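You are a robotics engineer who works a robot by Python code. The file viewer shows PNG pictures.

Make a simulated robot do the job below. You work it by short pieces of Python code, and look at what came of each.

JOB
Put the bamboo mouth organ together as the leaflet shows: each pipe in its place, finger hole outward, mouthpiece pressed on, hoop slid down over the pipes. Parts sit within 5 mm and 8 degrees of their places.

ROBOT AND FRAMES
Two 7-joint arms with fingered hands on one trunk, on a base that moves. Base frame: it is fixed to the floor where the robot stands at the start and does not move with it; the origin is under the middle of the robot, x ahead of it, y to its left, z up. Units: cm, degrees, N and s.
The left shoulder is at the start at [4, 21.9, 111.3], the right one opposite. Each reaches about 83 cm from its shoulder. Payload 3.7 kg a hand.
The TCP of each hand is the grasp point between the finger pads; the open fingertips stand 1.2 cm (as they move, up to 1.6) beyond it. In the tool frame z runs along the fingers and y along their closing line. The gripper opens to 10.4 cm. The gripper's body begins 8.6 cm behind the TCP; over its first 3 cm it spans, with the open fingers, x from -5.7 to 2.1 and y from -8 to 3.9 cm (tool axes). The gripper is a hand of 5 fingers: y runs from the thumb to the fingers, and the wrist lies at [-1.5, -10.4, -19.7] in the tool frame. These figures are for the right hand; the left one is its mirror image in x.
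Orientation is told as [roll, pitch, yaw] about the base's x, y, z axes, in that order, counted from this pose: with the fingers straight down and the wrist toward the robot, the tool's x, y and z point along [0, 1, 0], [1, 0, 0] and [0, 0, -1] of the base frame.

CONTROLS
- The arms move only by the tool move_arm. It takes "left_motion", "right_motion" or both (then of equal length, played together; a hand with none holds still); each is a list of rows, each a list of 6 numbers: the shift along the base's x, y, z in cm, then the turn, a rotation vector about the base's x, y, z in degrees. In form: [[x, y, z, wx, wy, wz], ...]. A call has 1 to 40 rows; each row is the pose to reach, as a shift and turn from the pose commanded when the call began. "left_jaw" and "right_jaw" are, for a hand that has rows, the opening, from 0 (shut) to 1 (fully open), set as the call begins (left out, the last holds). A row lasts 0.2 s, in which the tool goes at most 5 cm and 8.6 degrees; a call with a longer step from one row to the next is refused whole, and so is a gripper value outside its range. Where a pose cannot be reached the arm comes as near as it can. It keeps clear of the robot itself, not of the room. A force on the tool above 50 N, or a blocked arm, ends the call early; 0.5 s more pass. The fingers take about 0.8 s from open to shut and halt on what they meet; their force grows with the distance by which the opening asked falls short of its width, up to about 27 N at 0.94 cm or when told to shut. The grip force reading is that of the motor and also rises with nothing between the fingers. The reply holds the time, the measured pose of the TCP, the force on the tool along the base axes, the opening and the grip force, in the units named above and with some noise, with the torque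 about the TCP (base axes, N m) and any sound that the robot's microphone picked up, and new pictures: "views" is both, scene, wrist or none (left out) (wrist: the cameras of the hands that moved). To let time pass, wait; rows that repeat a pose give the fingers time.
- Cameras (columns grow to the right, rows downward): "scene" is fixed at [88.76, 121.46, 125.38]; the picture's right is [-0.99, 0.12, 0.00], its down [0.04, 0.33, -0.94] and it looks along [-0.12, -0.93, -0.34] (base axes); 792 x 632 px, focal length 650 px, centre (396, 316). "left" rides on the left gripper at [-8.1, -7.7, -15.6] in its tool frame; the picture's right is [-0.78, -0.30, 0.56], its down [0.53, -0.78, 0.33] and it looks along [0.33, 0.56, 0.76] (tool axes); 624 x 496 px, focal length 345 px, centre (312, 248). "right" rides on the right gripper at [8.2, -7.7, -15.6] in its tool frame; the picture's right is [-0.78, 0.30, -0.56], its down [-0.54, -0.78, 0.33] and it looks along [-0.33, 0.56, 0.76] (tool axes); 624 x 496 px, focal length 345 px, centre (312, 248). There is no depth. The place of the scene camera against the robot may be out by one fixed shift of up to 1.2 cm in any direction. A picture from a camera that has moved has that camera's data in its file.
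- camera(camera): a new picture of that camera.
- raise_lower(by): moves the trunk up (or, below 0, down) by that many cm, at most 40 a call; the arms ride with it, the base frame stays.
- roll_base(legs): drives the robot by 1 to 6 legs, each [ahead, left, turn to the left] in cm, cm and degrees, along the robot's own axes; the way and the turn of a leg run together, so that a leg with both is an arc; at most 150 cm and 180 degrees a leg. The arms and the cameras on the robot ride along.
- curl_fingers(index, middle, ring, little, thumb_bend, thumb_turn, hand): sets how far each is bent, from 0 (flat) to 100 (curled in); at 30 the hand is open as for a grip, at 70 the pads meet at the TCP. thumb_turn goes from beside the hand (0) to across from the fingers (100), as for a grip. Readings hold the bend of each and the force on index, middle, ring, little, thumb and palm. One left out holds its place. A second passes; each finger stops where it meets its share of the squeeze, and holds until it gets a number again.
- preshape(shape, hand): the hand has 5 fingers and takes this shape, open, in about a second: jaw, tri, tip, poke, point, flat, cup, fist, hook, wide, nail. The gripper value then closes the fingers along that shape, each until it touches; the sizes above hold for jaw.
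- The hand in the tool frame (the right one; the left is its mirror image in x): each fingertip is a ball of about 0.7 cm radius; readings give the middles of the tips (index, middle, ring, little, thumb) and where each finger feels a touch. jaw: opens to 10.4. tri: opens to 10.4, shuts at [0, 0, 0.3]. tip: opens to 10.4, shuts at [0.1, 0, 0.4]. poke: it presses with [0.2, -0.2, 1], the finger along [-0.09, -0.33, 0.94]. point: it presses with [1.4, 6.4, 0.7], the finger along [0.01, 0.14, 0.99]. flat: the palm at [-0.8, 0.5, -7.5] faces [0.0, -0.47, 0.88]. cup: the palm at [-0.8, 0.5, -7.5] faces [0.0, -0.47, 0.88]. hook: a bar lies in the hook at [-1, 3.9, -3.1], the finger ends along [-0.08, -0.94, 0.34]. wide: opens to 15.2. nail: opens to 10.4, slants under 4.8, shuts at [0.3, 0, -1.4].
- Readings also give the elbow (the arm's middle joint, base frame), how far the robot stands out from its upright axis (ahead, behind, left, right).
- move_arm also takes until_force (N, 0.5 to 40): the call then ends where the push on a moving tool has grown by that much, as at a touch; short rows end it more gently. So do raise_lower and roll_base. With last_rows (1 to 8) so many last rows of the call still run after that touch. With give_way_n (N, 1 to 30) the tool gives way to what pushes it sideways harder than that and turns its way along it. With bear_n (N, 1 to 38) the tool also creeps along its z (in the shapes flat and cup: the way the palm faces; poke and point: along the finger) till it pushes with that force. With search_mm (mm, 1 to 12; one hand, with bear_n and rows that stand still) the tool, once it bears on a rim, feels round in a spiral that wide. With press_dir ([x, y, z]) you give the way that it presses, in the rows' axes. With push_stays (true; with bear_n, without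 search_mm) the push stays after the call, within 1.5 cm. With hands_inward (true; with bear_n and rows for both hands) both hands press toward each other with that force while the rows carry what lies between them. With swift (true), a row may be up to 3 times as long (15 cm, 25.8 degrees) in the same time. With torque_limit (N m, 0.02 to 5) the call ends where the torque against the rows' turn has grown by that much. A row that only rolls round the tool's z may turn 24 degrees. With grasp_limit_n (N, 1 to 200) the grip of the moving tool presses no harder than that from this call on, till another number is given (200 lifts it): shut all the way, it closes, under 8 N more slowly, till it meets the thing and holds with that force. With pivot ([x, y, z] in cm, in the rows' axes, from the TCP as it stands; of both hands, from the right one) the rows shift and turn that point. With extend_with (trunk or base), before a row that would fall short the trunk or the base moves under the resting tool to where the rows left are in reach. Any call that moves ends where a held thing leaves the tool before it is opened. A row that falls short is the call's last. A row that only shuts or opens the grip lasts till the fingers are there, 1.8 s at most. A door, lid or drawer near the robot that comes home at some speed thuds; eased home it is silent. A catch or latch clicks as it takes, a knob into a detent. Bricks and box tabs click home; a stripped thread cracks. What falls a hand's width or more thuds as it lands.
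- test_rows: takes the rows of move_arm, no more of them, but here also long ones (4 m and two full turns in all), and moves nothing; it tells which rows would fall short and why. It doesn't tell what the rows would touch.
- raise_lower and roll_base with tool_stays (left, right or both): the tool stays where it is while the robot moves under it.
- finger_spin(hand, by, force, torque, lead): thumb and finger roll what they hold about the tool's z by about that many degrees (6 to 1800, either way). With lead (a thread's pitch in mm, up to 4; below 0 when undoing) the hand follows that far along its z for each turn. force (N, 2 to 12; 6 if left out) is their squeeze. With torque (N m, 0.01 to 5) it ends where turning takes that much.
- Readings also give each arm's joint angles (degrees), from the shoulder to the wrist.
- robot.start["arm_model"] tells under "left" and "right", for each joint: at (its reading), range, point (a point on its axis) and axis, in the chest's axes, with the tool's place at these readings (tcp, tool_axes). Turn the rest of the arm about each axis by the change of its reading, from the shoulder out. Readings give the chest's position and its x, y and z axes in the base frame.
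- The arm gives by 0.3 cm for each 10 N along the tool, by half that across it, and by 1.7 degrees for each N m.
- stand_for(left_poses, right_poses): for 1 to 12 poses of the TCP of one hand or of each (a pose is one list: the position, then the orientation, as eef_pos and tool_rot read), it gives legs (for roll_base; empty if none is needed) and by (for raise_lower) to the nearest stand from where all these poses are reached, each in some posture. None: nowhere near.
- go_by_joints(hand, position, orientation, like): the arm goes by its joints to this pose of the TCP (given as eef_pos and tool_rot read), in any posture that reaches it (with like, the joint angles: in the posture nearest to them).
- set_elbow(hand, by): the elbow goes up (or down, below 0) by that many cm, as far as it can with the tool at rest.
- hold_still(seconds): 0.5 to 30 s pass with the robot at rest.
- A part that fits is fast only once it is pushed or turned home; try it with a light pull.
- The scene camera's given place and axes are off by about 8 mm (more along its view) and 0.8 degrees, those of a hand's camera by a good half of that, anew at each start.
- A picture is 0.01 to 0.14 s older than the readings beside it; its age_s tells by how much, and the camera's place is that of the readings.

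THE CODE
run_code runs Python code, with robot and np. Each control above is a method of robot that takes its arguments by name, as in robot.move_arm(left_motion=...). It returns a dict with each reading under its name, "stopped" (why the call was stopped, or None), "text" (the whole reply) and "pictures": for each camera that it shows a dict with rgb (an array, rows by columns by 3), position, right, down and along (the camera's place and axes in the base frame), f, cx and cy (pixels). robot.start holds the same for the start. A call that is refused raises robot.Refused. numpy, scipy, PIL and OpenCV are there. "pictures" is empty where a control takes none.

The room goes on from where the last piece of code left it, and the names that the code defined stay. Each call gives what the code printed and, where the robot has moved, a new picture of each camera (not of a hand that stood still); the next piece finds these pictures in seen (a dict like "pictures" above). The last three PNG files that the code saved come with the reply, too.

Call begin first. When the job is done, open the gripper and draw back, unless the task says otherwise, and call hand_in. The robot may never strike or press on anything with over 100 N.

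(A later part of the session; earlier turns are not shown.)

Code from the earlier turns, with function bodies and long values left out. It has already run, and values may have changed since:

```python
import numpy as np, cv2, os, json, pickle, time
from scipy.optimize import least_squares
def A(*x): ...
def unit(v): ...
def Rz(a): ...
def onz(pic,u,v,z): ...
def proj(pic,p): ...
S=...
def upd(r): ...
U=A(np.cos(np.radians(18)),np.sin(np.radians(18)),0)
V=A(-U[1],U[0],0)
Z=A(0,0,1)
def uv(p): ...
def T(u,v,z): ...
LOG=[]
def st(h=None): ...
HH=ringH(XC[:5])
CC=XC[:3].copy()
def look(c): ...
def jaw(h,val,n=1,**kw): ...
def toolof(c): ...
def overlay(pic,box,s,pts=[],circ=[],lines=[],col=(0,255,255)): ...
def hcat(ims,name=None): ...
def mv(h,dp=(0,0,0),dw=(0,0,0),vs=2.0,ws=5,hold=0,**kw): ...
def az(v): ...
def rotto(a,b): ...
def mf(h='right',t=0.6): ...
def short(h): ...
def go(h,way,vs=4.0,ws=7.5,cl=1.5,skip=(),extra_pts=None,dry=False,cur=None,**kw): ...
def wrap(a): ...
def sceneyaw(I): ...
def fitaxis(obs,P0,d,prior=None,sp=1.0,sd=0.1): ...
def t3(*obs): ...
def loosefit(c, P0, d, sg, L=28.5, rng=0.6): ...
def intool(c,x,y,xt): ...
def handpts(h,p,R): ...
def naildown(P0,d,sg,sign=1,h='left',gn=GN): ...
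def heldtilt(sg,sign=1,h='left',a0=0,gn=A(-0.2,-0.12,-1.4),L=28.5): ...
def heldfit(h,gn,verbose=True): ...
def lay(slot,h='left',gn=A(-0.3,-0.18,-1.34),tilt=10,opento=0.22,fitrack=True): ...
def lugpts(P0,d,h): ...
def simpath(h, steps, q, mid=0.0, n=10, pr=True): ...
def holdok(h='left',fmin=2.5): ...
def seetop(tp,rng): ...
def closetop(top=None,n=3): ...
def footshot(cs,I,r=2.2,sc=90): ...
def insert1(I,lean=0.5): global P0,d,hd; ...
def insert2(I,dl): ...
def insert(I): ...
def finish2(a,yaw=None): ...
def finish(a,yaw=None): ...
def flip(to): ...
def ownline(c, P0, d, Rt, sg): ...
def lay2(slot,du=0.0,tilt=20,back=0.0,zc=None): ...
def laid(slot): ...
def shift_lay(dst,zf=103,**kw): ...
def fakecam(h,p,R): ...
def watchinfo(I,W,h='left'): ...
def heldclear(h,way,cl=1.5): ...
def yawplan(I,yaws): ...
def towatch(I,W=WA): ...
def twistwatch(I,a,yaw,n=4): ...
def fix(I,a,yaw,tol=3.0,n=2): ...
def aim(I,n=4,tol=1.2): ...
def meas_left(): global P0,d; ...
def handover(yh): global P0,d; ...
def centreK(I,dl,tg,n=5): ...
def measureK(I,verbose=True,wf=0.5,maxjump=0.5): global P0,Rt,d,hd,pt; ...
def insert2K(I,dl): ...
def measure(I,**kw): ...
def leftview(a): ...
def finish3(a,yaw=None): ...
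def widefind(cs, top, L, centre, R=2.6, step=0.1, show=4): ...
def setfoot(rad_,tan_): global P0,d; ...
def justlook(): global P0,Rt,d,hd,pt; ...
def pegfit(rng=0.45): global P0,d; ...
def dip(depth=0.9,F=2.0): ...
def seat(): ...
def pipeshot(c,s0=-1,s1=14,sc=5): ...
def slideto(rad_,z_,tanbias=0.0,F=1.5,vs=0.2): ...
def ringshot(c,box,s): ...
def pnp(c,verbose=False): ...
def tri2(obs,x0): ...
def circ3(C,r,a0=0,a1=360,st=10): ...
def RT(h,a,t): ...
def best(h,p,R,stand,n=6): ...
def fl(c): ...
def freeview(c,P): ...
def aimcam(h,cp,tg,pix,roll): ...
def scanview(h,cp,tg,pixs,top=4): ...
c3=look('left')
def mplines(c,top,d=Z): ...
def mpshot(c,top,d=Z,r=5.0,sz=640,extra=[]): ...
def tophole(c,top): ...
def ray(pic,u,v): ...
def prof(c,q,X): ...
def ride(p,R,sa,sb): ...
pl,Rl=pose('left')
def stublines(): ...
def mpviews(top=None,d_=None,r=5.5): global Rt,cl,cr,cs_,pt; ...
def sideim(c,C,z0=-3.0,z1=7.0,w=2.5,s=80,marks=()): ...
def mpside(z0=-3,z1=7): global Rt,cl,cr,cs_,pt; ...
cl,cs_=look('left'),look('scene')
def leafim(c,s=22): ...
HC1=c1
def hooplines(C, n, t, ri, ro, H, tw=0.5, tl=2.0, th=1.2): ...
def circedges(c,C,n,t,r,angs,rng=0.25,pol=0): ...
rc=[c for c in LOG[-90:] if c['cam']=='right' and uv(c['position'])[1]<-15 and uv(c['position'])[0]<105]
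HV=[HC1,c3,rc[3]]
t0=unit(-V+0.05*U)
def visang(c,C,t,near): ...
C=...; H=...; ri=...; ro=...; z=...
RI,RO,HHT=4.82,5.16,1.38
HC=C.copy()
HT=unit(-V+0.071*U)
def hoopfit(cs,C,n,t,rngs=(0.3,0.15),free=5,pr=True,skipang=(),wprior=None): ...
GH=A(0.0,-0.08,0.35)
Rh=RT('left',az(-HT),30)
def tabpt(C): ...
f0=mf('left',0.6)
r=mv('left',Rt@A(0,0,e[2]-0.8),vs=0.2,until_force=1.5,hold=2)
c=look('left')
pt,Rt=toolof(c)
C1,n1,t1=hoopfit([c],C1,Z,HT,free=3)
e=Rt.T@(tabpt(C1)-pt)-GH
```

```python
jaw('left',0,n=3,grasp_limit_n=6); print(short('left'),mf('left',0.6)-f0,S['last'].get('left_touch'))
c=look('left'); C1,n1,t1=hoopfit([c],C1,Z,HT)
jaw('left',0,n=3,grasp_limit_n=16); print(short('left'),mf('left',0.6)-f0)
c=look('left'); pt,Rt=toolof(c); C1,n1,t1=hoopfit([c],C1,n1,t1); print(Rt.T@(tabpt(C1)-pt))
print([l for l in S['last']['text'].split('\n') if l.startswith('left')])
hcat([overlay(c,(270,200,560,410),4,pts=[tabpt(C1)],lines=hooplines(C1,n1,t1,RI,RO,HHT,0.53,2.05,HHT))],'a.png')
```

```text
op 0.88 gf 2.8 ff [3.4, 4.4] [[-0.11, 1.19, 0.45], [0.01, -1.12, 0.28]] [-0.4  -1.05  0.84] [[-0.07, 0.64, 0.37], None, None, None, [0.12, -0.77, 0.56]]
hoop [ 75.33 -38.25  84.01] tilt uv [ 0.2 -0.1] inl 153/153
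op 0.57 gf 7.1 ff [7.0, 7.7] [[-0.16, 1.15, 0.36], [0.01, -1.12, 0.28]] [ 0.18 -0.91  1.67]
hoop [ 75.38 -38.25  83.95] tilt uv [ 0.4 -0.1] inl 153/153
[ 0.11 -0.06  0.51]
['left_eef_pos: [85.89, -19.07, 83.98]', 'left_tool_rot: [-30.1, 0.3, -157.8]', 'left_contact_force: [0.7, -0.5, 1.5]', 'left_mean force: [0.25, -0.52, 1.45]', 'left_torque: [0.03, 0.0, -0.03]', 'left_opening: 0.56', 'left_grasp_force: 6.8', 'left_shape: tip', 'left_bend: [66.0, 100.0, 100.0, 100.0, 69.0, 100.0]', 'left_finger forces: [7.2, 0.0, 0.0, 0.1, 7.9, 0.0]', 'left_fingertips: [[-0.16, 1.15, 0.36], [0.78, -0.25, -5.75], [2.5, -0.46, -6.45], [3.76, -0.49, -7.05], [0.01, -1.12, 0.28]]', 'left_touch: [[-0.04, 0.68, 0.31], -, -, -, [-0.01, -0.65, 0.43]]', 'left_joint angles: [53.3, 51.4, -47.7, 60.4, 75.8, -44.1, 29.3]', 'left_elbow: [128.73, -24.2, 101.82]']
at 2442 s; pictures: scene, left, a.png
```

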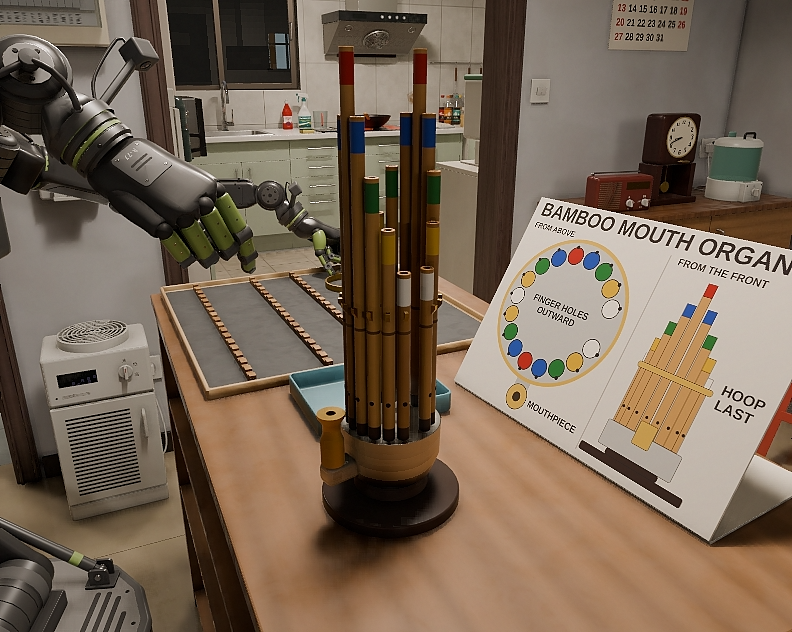

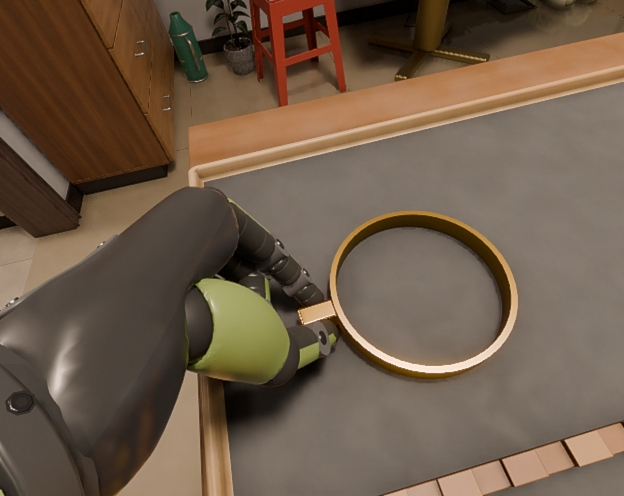

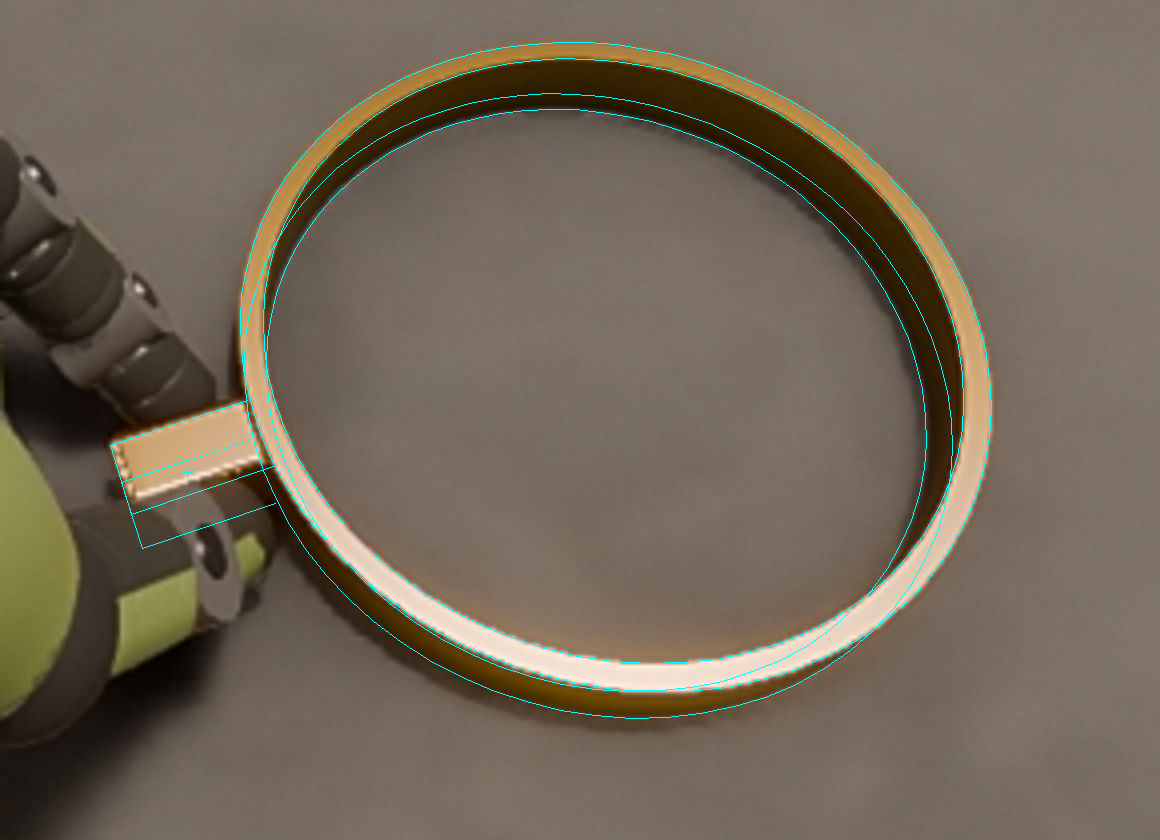

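```python
mf('left',1.5); print(short('left'))
jaw('left',0,n=4,grasp_limit_n=20); print(short('left'))
mv('left',Z*1.0,vs=0.2,hold=2); print(short('left'),mf('left',0.8)-f0)
c=look('left'); pt,Rt=toolof(c)
for dr in (0,4,8):
    n_=unit(Z-np.tan(np.radians(dr))*HT); t_=unit(HT-n_*(HT@n_)); Cg=pt+Rt@A(0.11,-0.06,0.51)-t_*(RO+1.12)+n_*0.52
    try: C2,n2,t2=hoopfit([c],Cg,n_,t_,rngs=(0.3,0.2,0.15))
    except Exception as e: print(e)
hcat([overlay(c,(270,190,560,420),4,lines=hooplines(C2,n2,t2,RI,RO,HHT,0.53,2.05,HHT))],'a.png')
```

```text
op 0.56 gf 7.0 ff [7.1, 7.9] [[-0.16, 1.15, 0.36], [0.01, -1.12, 0.28]]
op 0.66 gf 8.7 ff [9.0, 10.5] [[-0.16, 1.15, 0.36], [0.01, -1.12, 0.28]]
op 0.66 gf 8.7 ff [8.8, 8.8] [[-0.16, 1.15, 0.36], [0.01, -1.12, 0.28]] [-0.03 -0.5  -0.06]
hoop [ 75.52 -38.41  84.66] tilt uv [-1.5  1.9] inl 83/108
hoop [ 75.44 -38.37  84.34] tilt uv [0.4 4.5] inl 141/152
hoop [ 75.46 -38.41  84.23] tilt uv [-2.6  4.4] inl 86/120
at 2446 s; pictures: scene, left, a.png
```

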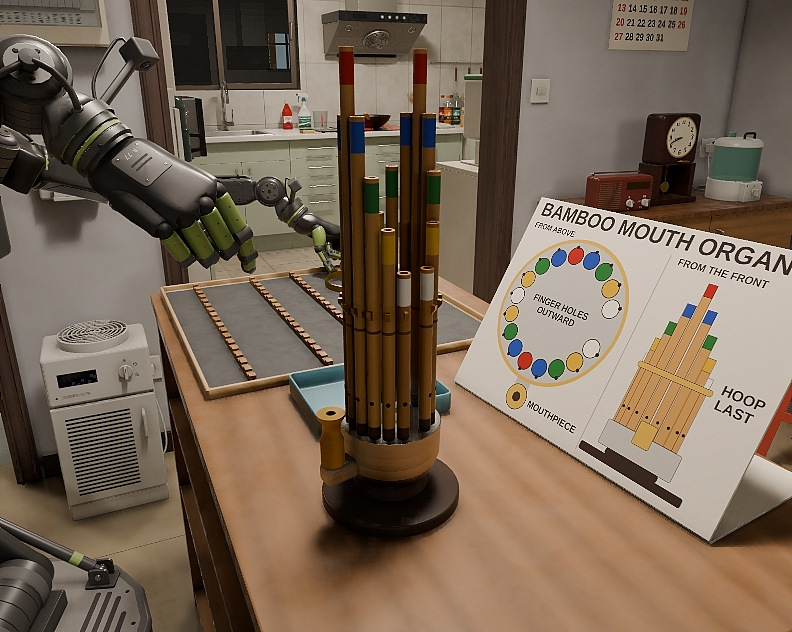

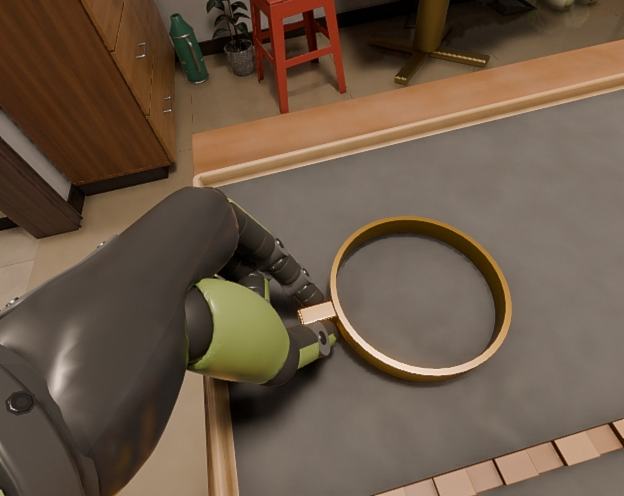

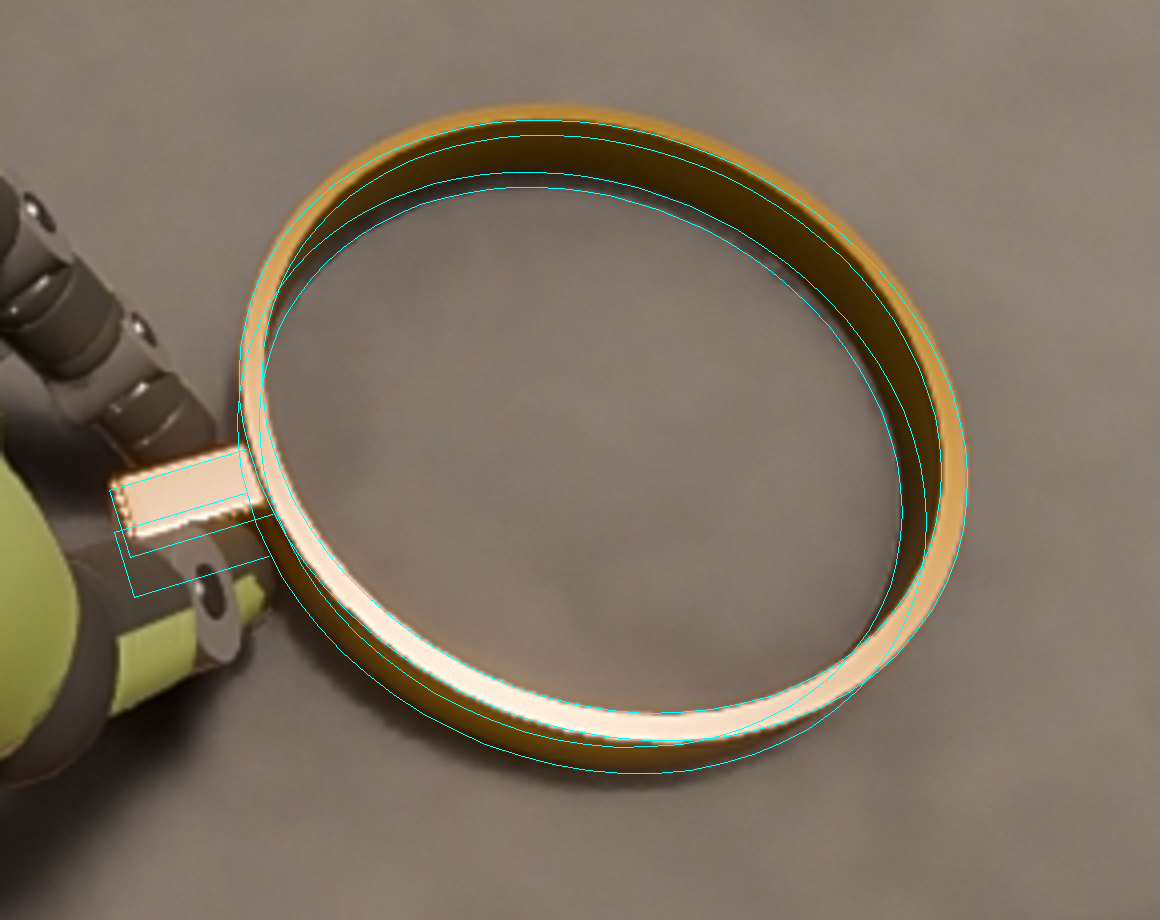

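```python
def hoopscan(c,tabp,ht,drs=range(-6,40,3),pr=True):
    bestf=None
    for dr in drs:
        n_=unit(Z-np.tan(np.radians(dr))*ht); t_=unit(ht-n_*(ht@n_)); Cg=tabp-t_*(RO+1.12)+n_*0.52
        sc_=sum(e[2] for r in (RO,RI) for e in circedges(c,Cg,n_,t_,r,range(30,331,10),0.1))
        if bestf is None or sc_>bestf[0]: bestf=(sc_,Cg,n_,t_)
    return hoopfit([c],*bestf[1:],rngs=(0.2,0.15,0.12),pr=pr)
TABT=A(0.11,-0.06,0.51)
mv('left',-Z*0.9,vs=0.2,hold=2,until_force=3); jaw('left',0,n=5,grasp_limit_n=200); print(short('left'))
for dz in (0.0,1.0,1.0):
    if dz: mv('left',Z*dz,vs=0.2,hold=2)
    F=mf('left',0.8)-f0; c=look('left'); pt,Rt=toolof(c); C2,n2,t2=hoopscan(c,pt+Rt@TABT,HT,range(-2,16,2)); print('  tab z %.2f far end z %.2f'%((pt+Rt@TABT)[2],(C2-RO*t2-HHT*n2)[2]),short('left'),F,S['last']['left_torque'])
hcat([overlay(c,(270,190,560,420),4,lines=hooplines(C2,n2,t2,RI,RO,HHT,0.53,2.05,HHT))],'a.png')
```

```text
op 0.82 gf 12.6 ff [12.0, 12.2] [[-0.16, 1.15, 0.36], [0.01, -1.12, 0.28]]
hoop [ 75.49 -38.38  83.91] tilt uv [0.2 0. ] inl 153/153
  tab z 83.35 far end z 82.53 op 0.82 gf 11.9 ff [11.8, 12.2] [[-0.16, 1.15, 0.36], [0.01, -1.12, 0.28]] [-0.14 -0.06  0.46] [-0.02, -0.01, 0.03]
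hoop [ 75.53 -38.56  83.67] tilt uv [-3.7 13.8] inl 59/92
  tab z 84.40 far end z 81.07 op 0.81 gf 12.1 ff [11.7, 11.6] [[-0.16, 1.15, 0.36], [0.01, -1.12, 0.28]] [-0.02 -0.61 -0.43] [-0.04, 0.01, 0.01]
hoop [ 75.29 -38.54  84.41] tilt uv [ 0.4 14.6] inl 57/87
  tab z 85.35 far end z 81.77 op 0.81 gf 12.5 ff [11.7, 11.7] [[-0.16, 1.15, 0.36], [0.01, -1.12, 0.28]] [-0.28 -0.42 -0.58] [0.0, 0.0, -0.01]
at 2454 s; pictures: scene, left, a.png
```

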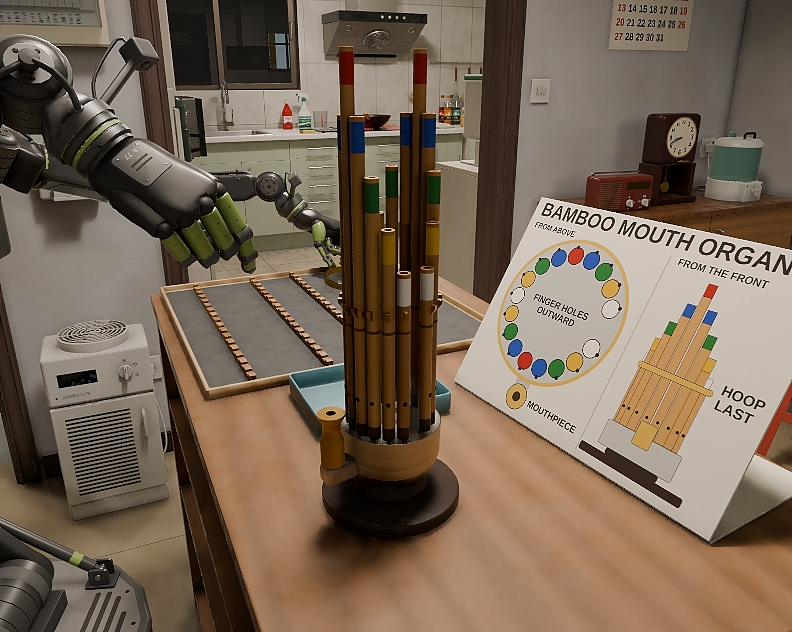

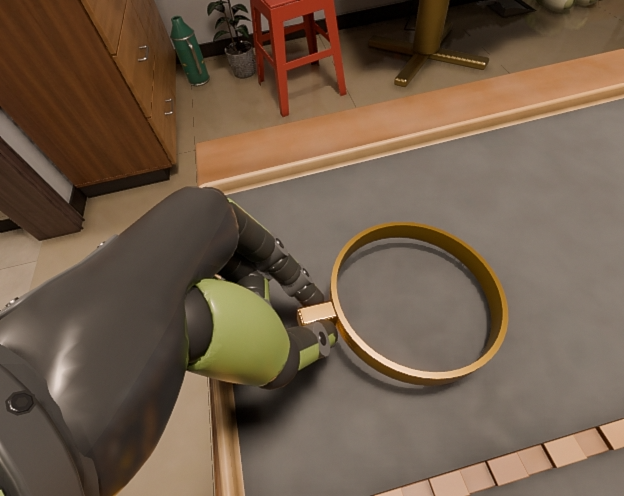

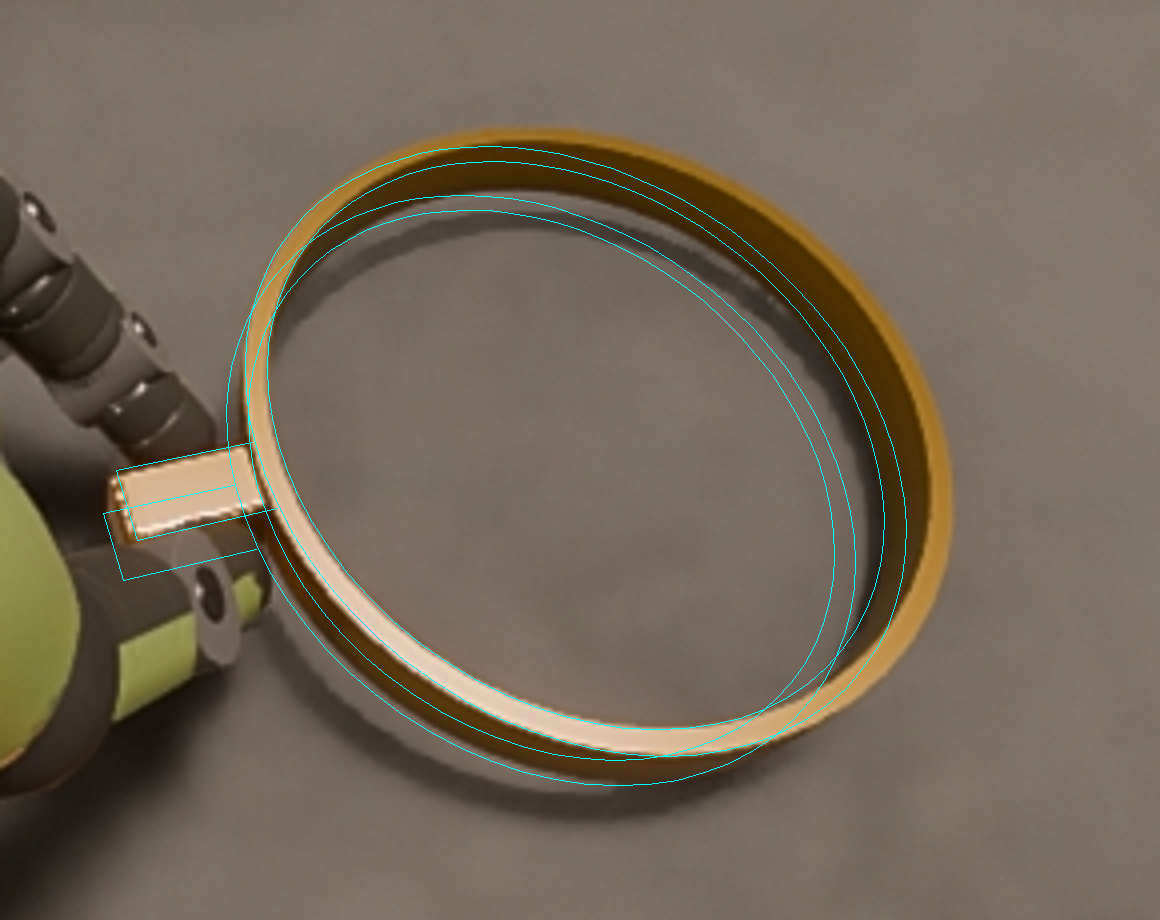

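```python
def projs(c,P):
    D_=P-c['position']; w=D_@c['along']; return np.stack([c['cx']+c['f']*(D_@c['right'])/w,c['cy']+c['f']*(D_@c['down'])/w],-1)
print(projs(c,C2[None])[0]-proj(c,C2))
def hoopmask(c,C,n,t,ss=3):
    b=np.cross(n,t); a=np.radians(np.arange(0,361,5)); D_=np.cos(a)[:,None]*t+np.sin(a)[:,None]*b
    Q={k:projs(c,C+h*n+r*D_) for k,(r,h) in dict(it=(RI,0),ot=(RO,0),ib=(RI,-HHT),ob=(RO,-HHT)).items()}
    m=np.zeros((c['rgb'].shape[0]*ss,c['rgb'].shape[1]*ss),np.uint8)
    for i in range(len(a)-1):
        pts_=np.array([Q[k][j] for k in Q for j in (i,i+1)]); cv2.fillConvexPoly(m,np.round((cv2.convexHull(pts_.astype(np.float32))[:,0]*ss-0.5)*16).astype(np.int32),255,shift=4)
    return cv2.resize(m,None,fx=1/ss,fy=1/ss,interpolation=cv2.INTER_AREA)/255.
def brass(c):
    im=c['rgb'].astype(float); return np.maximum(((im[...,0]-im[...,2])/(im[...,0]+8)-0.24)/0.15,(im[...,0]-170)/30).clip(0,1)
def hoopcoarse(c,tabp,ht,drs,rolls=(-3,0,3),yaws=(-2,0,2)):
    B=brass(c)-0.5; out=[]
    for dr in drs:
        for ro_ in rolls:
            for yw in yaws:
                h_=Rz(yw)@ht; n_=unit(Z-np.tan(np.radians(dr))*h_+np.radians(ro_)*np.cross(Z,h_)); t_=unit(h_-n_*(h_@n_)); Cg=tabp-t_*(RO+1.12)+n_*0.52
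                out.append(((hoopmask(c,Cg,n_,t_,1)*B).sum(),dr,ro_,yw,Cg,n_,t_))
    o=max(out,key=lambda o:o[0]); print('coarse',round(o[0]),o[1:4]); return o[4:]
C2,n2,t2=hoopfit([c],*hoopcoarse(c,pt+Rt@TABT,HT,range(0,15,1)),rngs=(0.15,0.12,0.1)); print('far end z %.2f'%(C2-RO*t2-HHT*n2)[2])
hcat([overlay(c,(270,190,560,420),4,lines=hooplines(C2,n2,t2,RI,RO,HHT,0.53,2.05,HHT))],'a.png')
```

```text
[0. 0.]
coarse 3305 (8, 3, -2)
hoop [ 75.43 -38.46  85.07] tilt uv [-0.1  7.7] inl 126/152
far end z 83.01
at 2454 s; pictures: a.png
```

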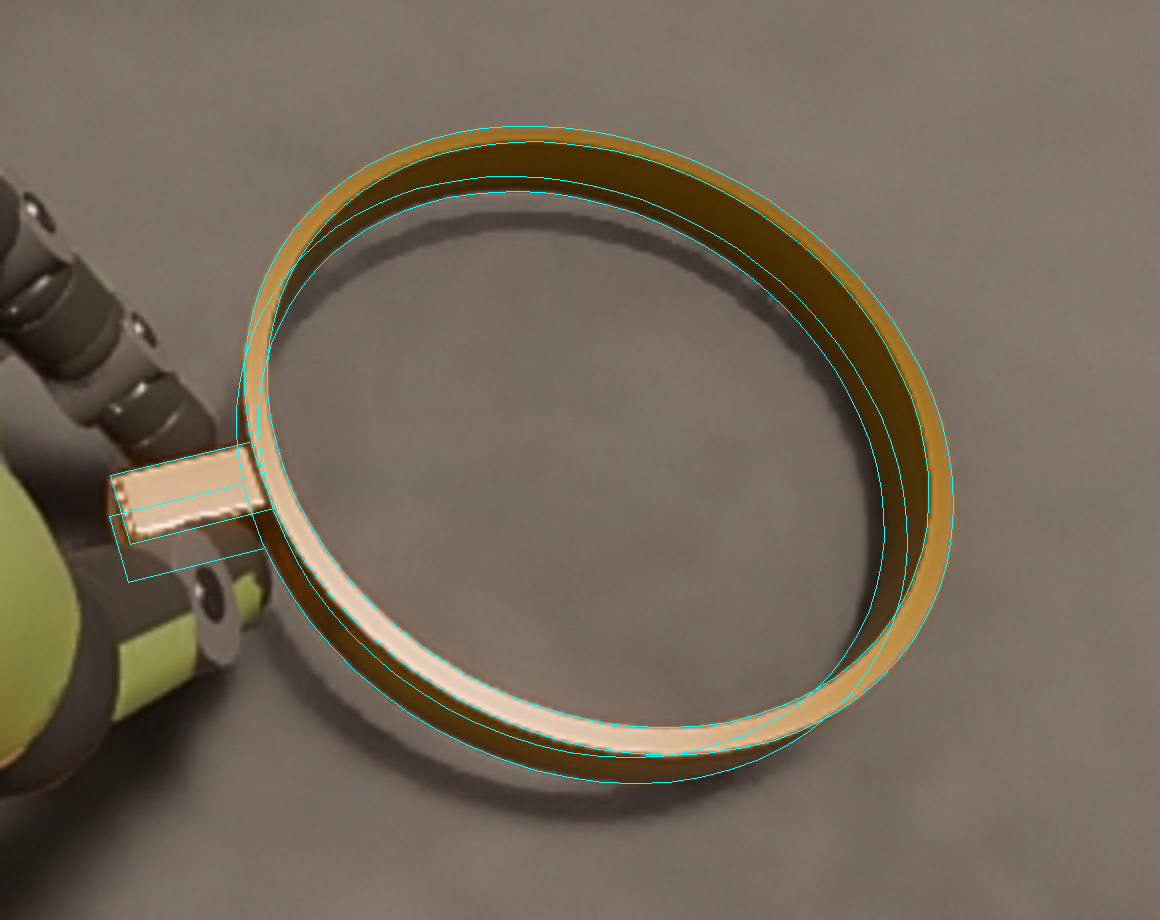

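```python
def hooptrack(c,C,n,t,pr=True):
    return hoopfit([c],C,n,t,rngs=(0.15,0.12,0.1),pr=pr)
for k in range(3):
    F=mf('left',2.0)-f0; c=look('left'); pt,Rt=toolof(c); C2,n2,t2=hoopfit([c],*hoopcoarse(c,pt+Rt@TABT,HT,range(6,13,1),(0,2),(-2,-1)),rngs=(0.15,0.12,0.1)); print(' t %.1f far end z %.2f'%(S['last']['t'],(C2-RO*t2-HHT*n2)[2]),F,short('left'))
print(S['last']['left_touch'])
```

```text
coarse 3416 (8, 2, -1)
hoop [ 75.43 -38.46  85.07] tilt uv [-0.1  7.7] inl 125/152
 t 2456.4 far end z 83.01 [-0.16 -0.43 -0.39] op 0.81 gf 12.5 ff [11.6, 11.7] [[-0.16, 1.15, 0.36], [0.01, -1.12, 0.28]]
coarse 3425 (8, 2, -1)
hoop [ 75.43 -38.46  85.07] tilt uv [-0.1  7.7] inl 125/152
 t 2458.4 far end z 83.01 [-0.02 -0.51 -0.56] op 0.81 gf 12.5 ff [11.8, 11.7] [[-0.16, 1.15, 0.36], [0.01, -1.12, 0.28]]
coarse 3418 (8, 2, -1)
hoop [ 75.43 -38.47  85.07] tilt uv [-0.1  7.7] inl 125/152
 t 2460.4 far end z 83.01 [-0.04 -0.33 -0.41] op 0.81 gf 12.8 ff [11.7, 11.6] [[-0.16, 1.15, 0.36], [0.01, -1.12, 0.28]]
[[-0.06, 0.68, 0.36], None, None, None, [0.03, -0.52, 0.4]]
at 2460 s; pictures: scene
```

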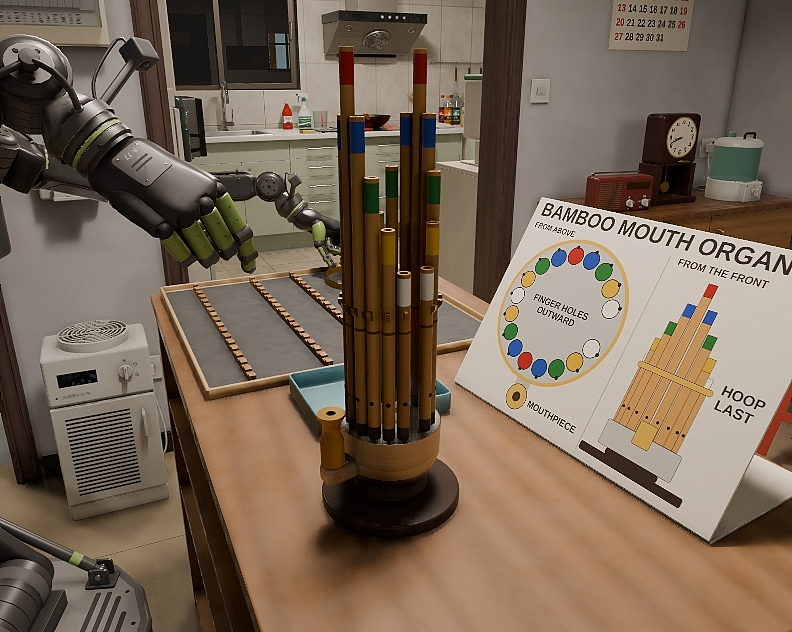

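```python
def hoopnow(drs=range(0,20,1),pr=True):
    global HCn,Hn,Ht,cl,pl,Rl
    cl=look('left'); pl,Rl=toolof(cl)
    HCn,Hn,Ht=hoopfit([cl],pl+Rl@HTOOL[0],Rl@HTOOL[1],Rl@HTOOL[2],rngs=(0.15,0.12,0.1),pr=pr)
    dn=Rl.T@Hn; print('  in tool: droop change %.1f'%np.degrees(np.arcsin(-dn@HTOOL0[2])),'centre change',(Rl.T@(HCn-pl)-HTOOL0[0]).round(2),short('left'))
HTOOL=(Rt.T@(C2-pt),Rt.T@n2,Rt.T@t2); HTOOL0=HTOOL
mv('left',Z*1.5,vs=0.3,hold=2); mf('left',0.5); hoopnow()
for dp in (Z*1.5,-Z*1.5,U*2,-U*2,V*2,-V*2): mv('left',dp,vs=1.5,hold=1)
mf('left',0.5); hoopnow()
hcat([overlay(cl,(270,190,560,420),4,lines=hooplines(HCn,Hn,Ht,RI,RO,HHT,0.53,2.05,HHT))],'a.png')
```

```text
hoop [ 75.56 -38.39  86.56] tilt uv [0.  8.4] inl 134/151
  in tool: droop change 0.7 centre change [ 0.04 -0.08  0.06] op 0.66 gf 26.3 ff [25.2, 25.2] [[-0.16, 1.0, 0.44], [0.07, -0.98, 0.28]]
hoop [ 75.74 -38.24  86.41] tilt uv [0.1 8.9] inl 127/151
  in tool: droop change 1.2 centre change [ 0.07 -0.07  0.11] op 0.66 gf 27.6 ff [25.3, 25.2] [[-0.16, 1.0, 0.44], [0.07, -0.98, 0.28]]
at 2468 s; pictures: scene, left, a.png
```

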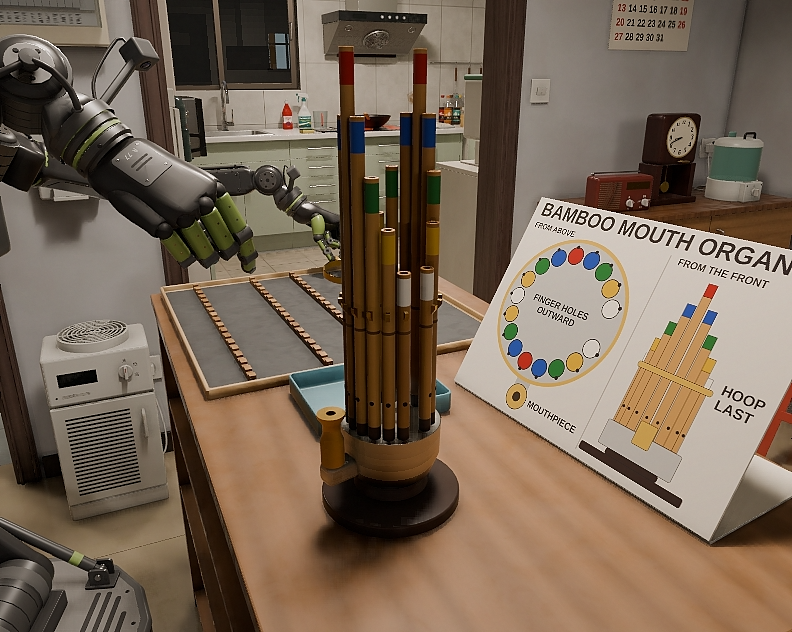

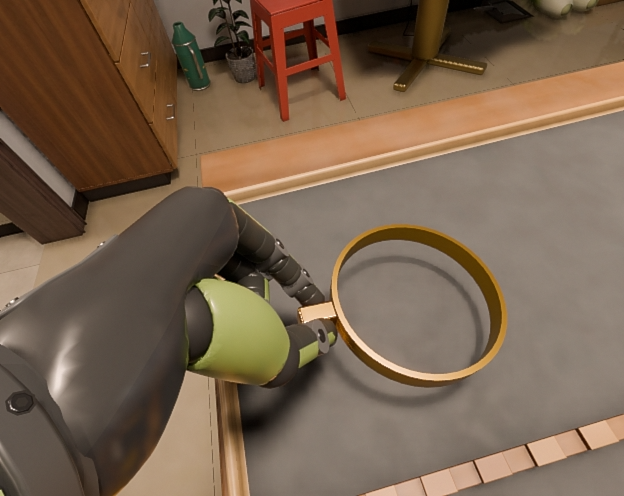

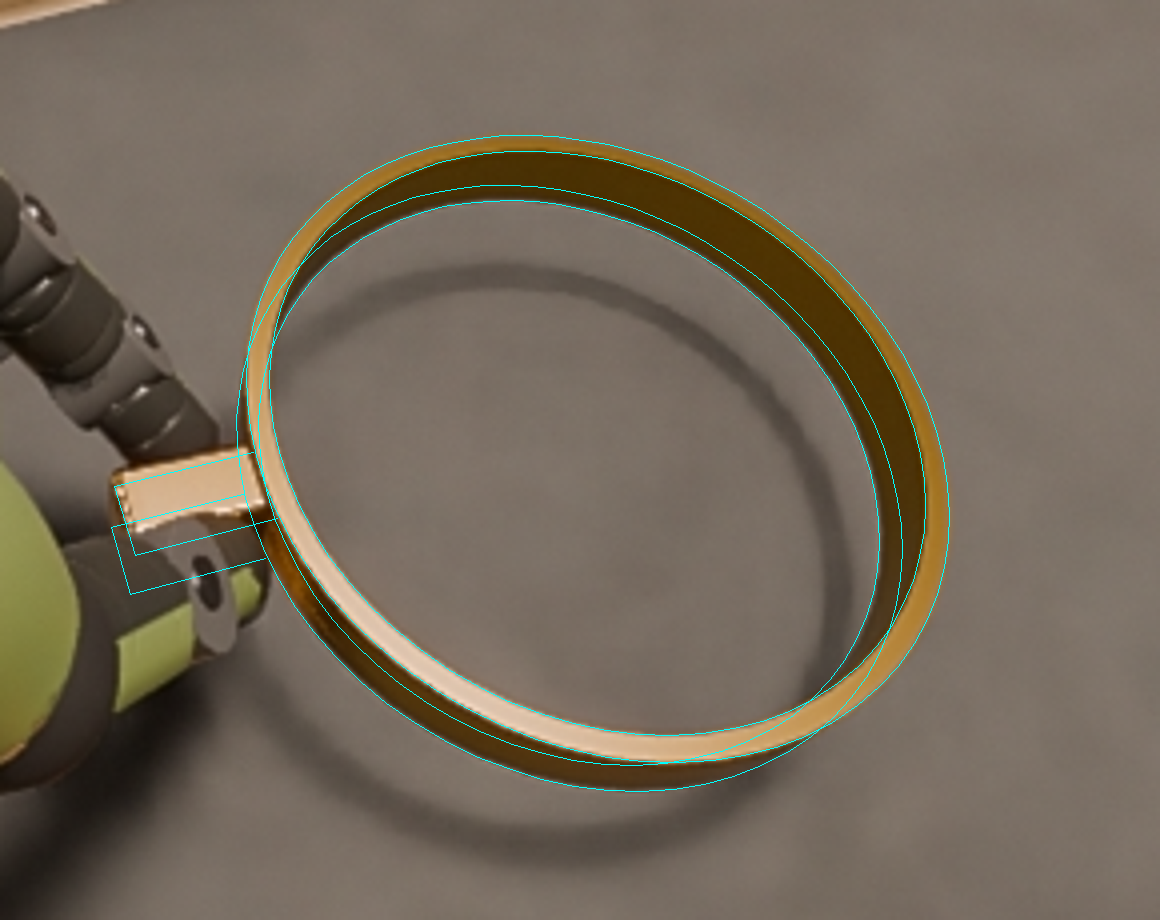

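```python
def keep(): 
    global HTOOL
    HTOOL=(Rl.T@(HCn-pl),Rl.T@Hn,Rl.T@Ht)
keep(); w=rotto(Hn,Z); print(w)
mv('left',Z*0.5,dw=w,vs=0.3,ws=1.5,hold=2); mf('left',0.5); hoopnow(); keep()
for dp in (Z*2,-Z*2,U*3,-U*3,V*3,-V*3): mv('left',dp,vs=1.5,hold=1)
mf('left',3); hoopnow(); keep(); st('left')
hcat([overlay(cl,(270,190,560,420),4,lines=hooplines(HCn,Hn,Ht,RI,RO,HHT,0.53,2.05,HHT))],'a.png')
```

```text
[ 8.48  2.67 -0.  ]
hoop [ 75.65 -38.32  88.02] tilt uv [-0.3  0.4] inl 149/151
  in tool: droop change 1.3 centre change [ 0.08 -0.07  0.12] op 0.66 gf 27.1 ff [25.2, 25.2] [[-0.16, 1.0, 0.44], [0.07, -0.98, 0.28]]
hoop [ 75.64 -38.34  87.86] tilt uv [-0.4  1.2] inl 149/151
  in tool: droop change 2.2 centre change [ 0.14 -0.06  0.2 ] op 0.66 gf 26.7 ff [25.0, 25.0] [[-0.16, 1.0, 0.44], [0.07, -0.98, 0.28]]
left uv [ 75.74 -44.74  87.89] rpy [-38.7   1.1   4.1] F [-0.7  0.1 -1. ] op 0.66 q [ 52  53 -42  61  85 -46  25] elb [116. -64. 103.]
at 2478 s; pictures: scene, left, a.png
```

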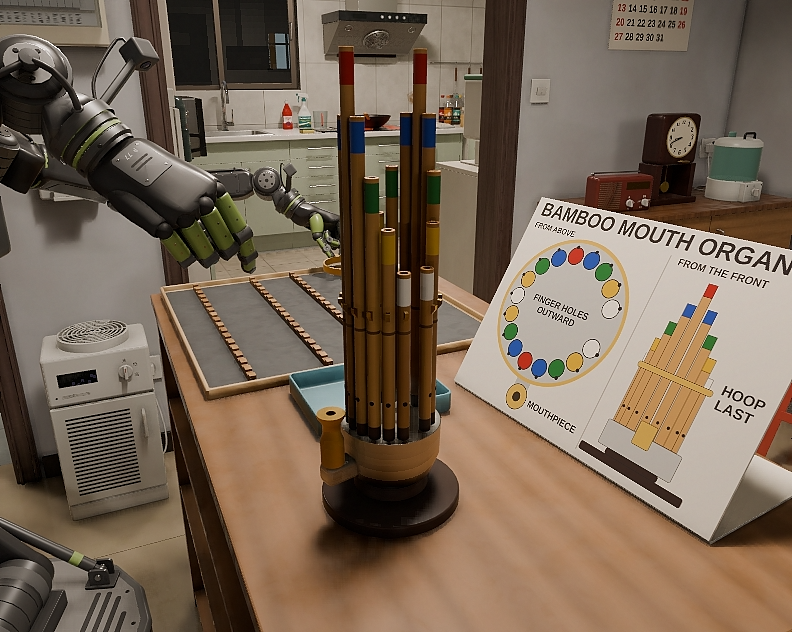

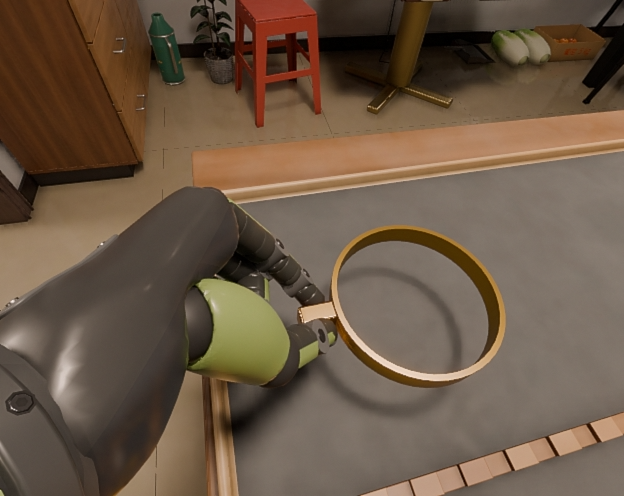

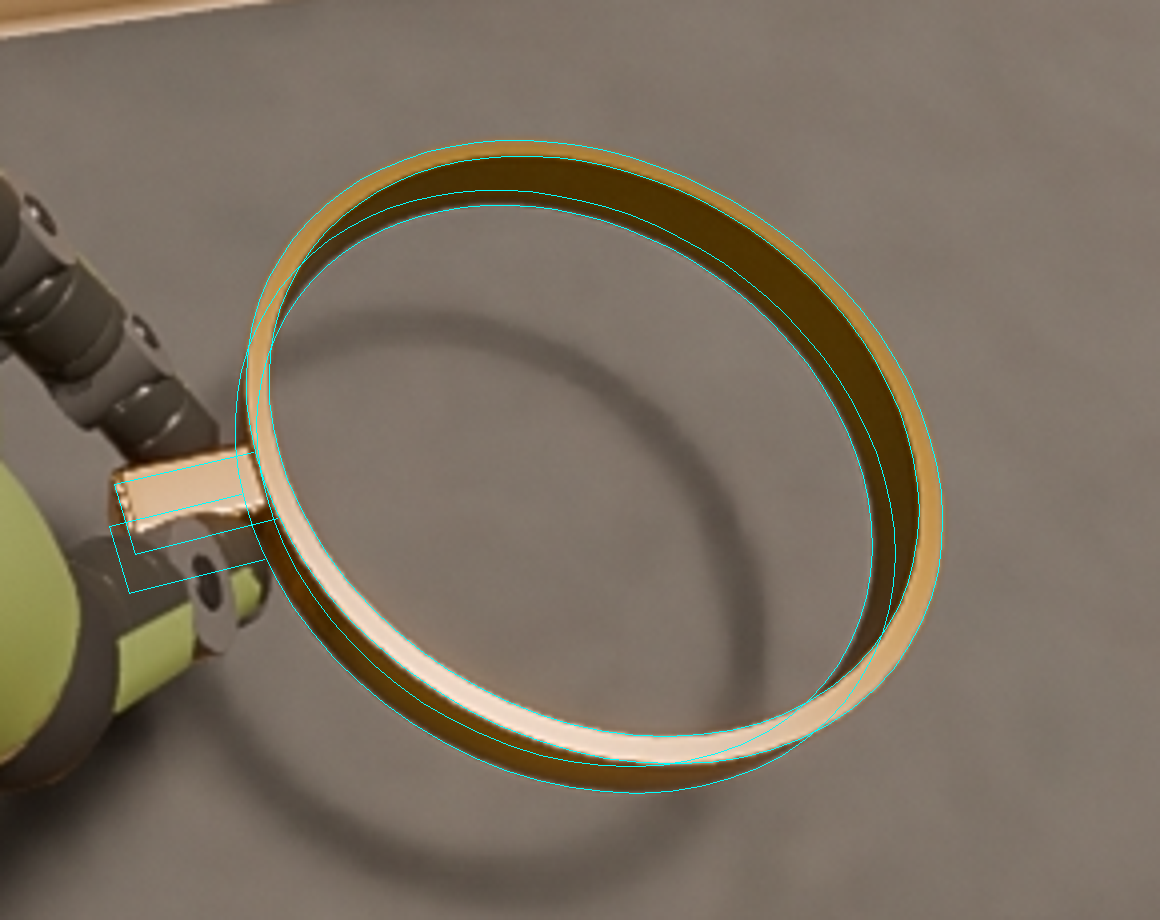

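```python
mf('left',10); hoopnow(); keep()
def smooth(h,dp,dw=(0,0,0),n=10,hold=1,**kw):
    f=(1-np.cos(np.pi*np.arange(1,n+1)/n))/2; rows=[[float(x) for x in np.r_[A(dp),A(dw)]*k] for k in f]; rows+=[rows[-1]]*hold
    r=upd(robot.move_arm(**{h+'_motion':rows},**kw))
    if r['stopped']: print('STOPPED',r['stopped'])
    return r
smooth('left',Z*3+V*6+U*4,n=16); mf('left',0.5); hoopnow(); keep()
```

```text
hoop [ 75.78 -38.52  87.98] tilt uv [-1.1  1.5] inl 44/55
  in tool: droop change 2.6 centre change [ 0.21 -0.19 -0.02] op 0.61 gf 27.4 ff [25.4, 25.3] [[-0.16, 1.0, 0.44], [0.04, -0.97, 0.29]]
hoop [ 79.27 -32.16  90.05] tilt uv [-1.2 -4.3] inl 19/34
  in tool: droop change -3.2 centre change [0.46 0.28 0.82] op 0.63 gf 27.3 ff [24.2, 24.1] [[-0.06, 0.96, 0.3], [-0.31, -0.99, 0.33]]
at 2492 s; pictures: scene, left
```

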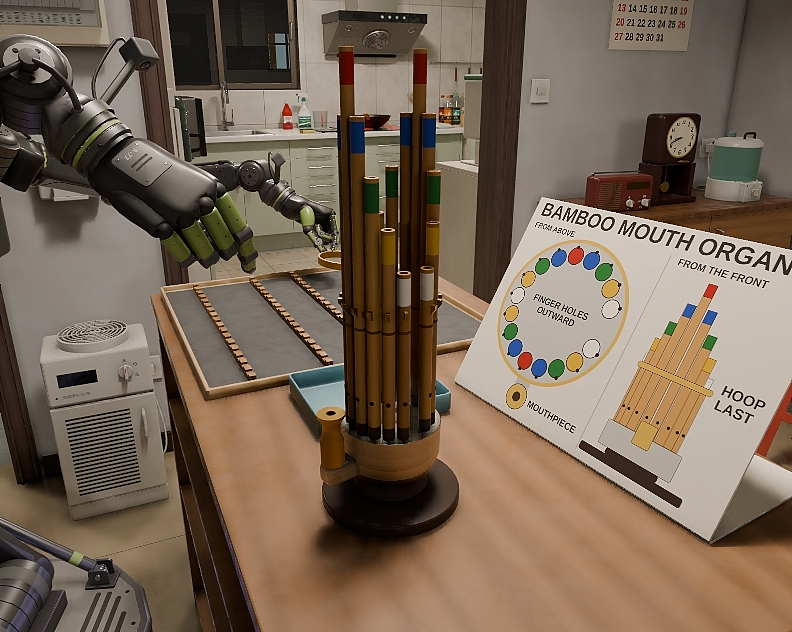

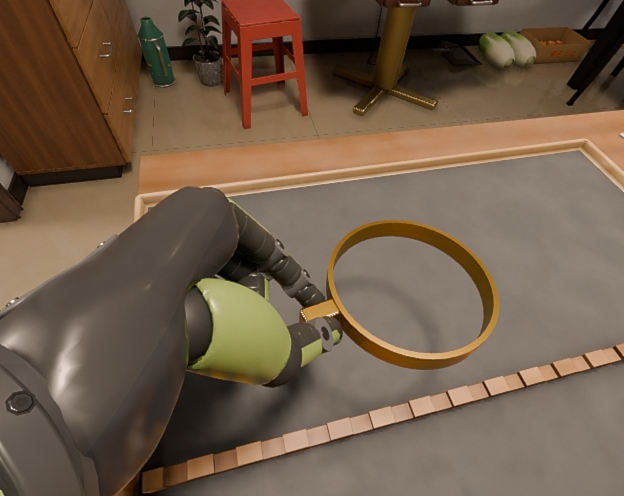

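```python
from scipy.optimize import minimize
def hoopwide(c,tabp,ht,x0s=None,pr=True,B=None):
    B=brass(c)-0.5 if B is None else B; Bb=cv2.GaussianBlur(B,(0,0),1.5)
    def mk(x):
        h_=Rz(x[2])@ht; n_=unit(Z-np.tan(np.radians(x[0]))*h_+np.tan(np.radians(x[1]))*np.cross(Z,h_)); t_=unit(h_-n_*(h_@n_)); return tabp+x[3:6]*0.1-t_*(RO+1.12)+n_*0.52,n_,t_
    f=lambda x:-(hoopmask(c,*mk(x),1)*Bb).sum()+4*(x[3:6]**2).sum()
    g=sorted([(f(A(a,b_,y,0,0,0)),a,b_,y) for a in range(-12,25,4) for b_ in range(-20,21,5) for y in range(-15,16,3)])[0]
    so=minimize(f,A(*g[1:],0,0,0),method='Nelder-Mead',options=dict(initial_simplex=A(*g[1:],0,0,0)+np.r_[np.zeros((1,6)),np.eye(6)*1.5],maxfev=300,xatol=0.1,fatol=1))
    if pr: print('wide',round(so.fun),so.x.round(1))
    return hoopfit([c],*mk(so.x),rngs=(0.15,0.12,0.1),pr=pr)
HCn,Hn,Ht=hoopwide(cl,pl+Rl@TABT,HT); keep()
cprev=[c for c in LOG[-12:] if c['cam']=='left'][-2]; pp,Rp_=toolof(cprev); _=hoopwide(cprev,pp+Rp_@TABT,HT)
print(S['last']['left_touch'],S['last']['left_bend'])
hcat([overlay(cl,(270,190,560,420),4,lines=hooplines(HCn,Hn,Ht,RI,RO,HHT,0.53,2.05,HHT))],'a.png')
```

```text
wide -3039 [ 1.6 -5.7  6.1 -0.6  0.2  0.8]
hoop [ 78.64 -32.2   90.64] tilt uv [-5.2  1.4] inl 136/149
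wide -2972 [ 3.2  3.2 -5.3  1.3 -1.2  0.4]
hoop [ 76.2  -38.37  87.06] tilt uv [3.3 3.2] inl 151/151
[[-0.06, 0.63, 0.27], None, None, None, [-0.29, -0.57, 0.28]] [68.0, 100.0, 100.0, 100.0, 68.0, 100.0]
at 2492 s; pictures: a.png
```

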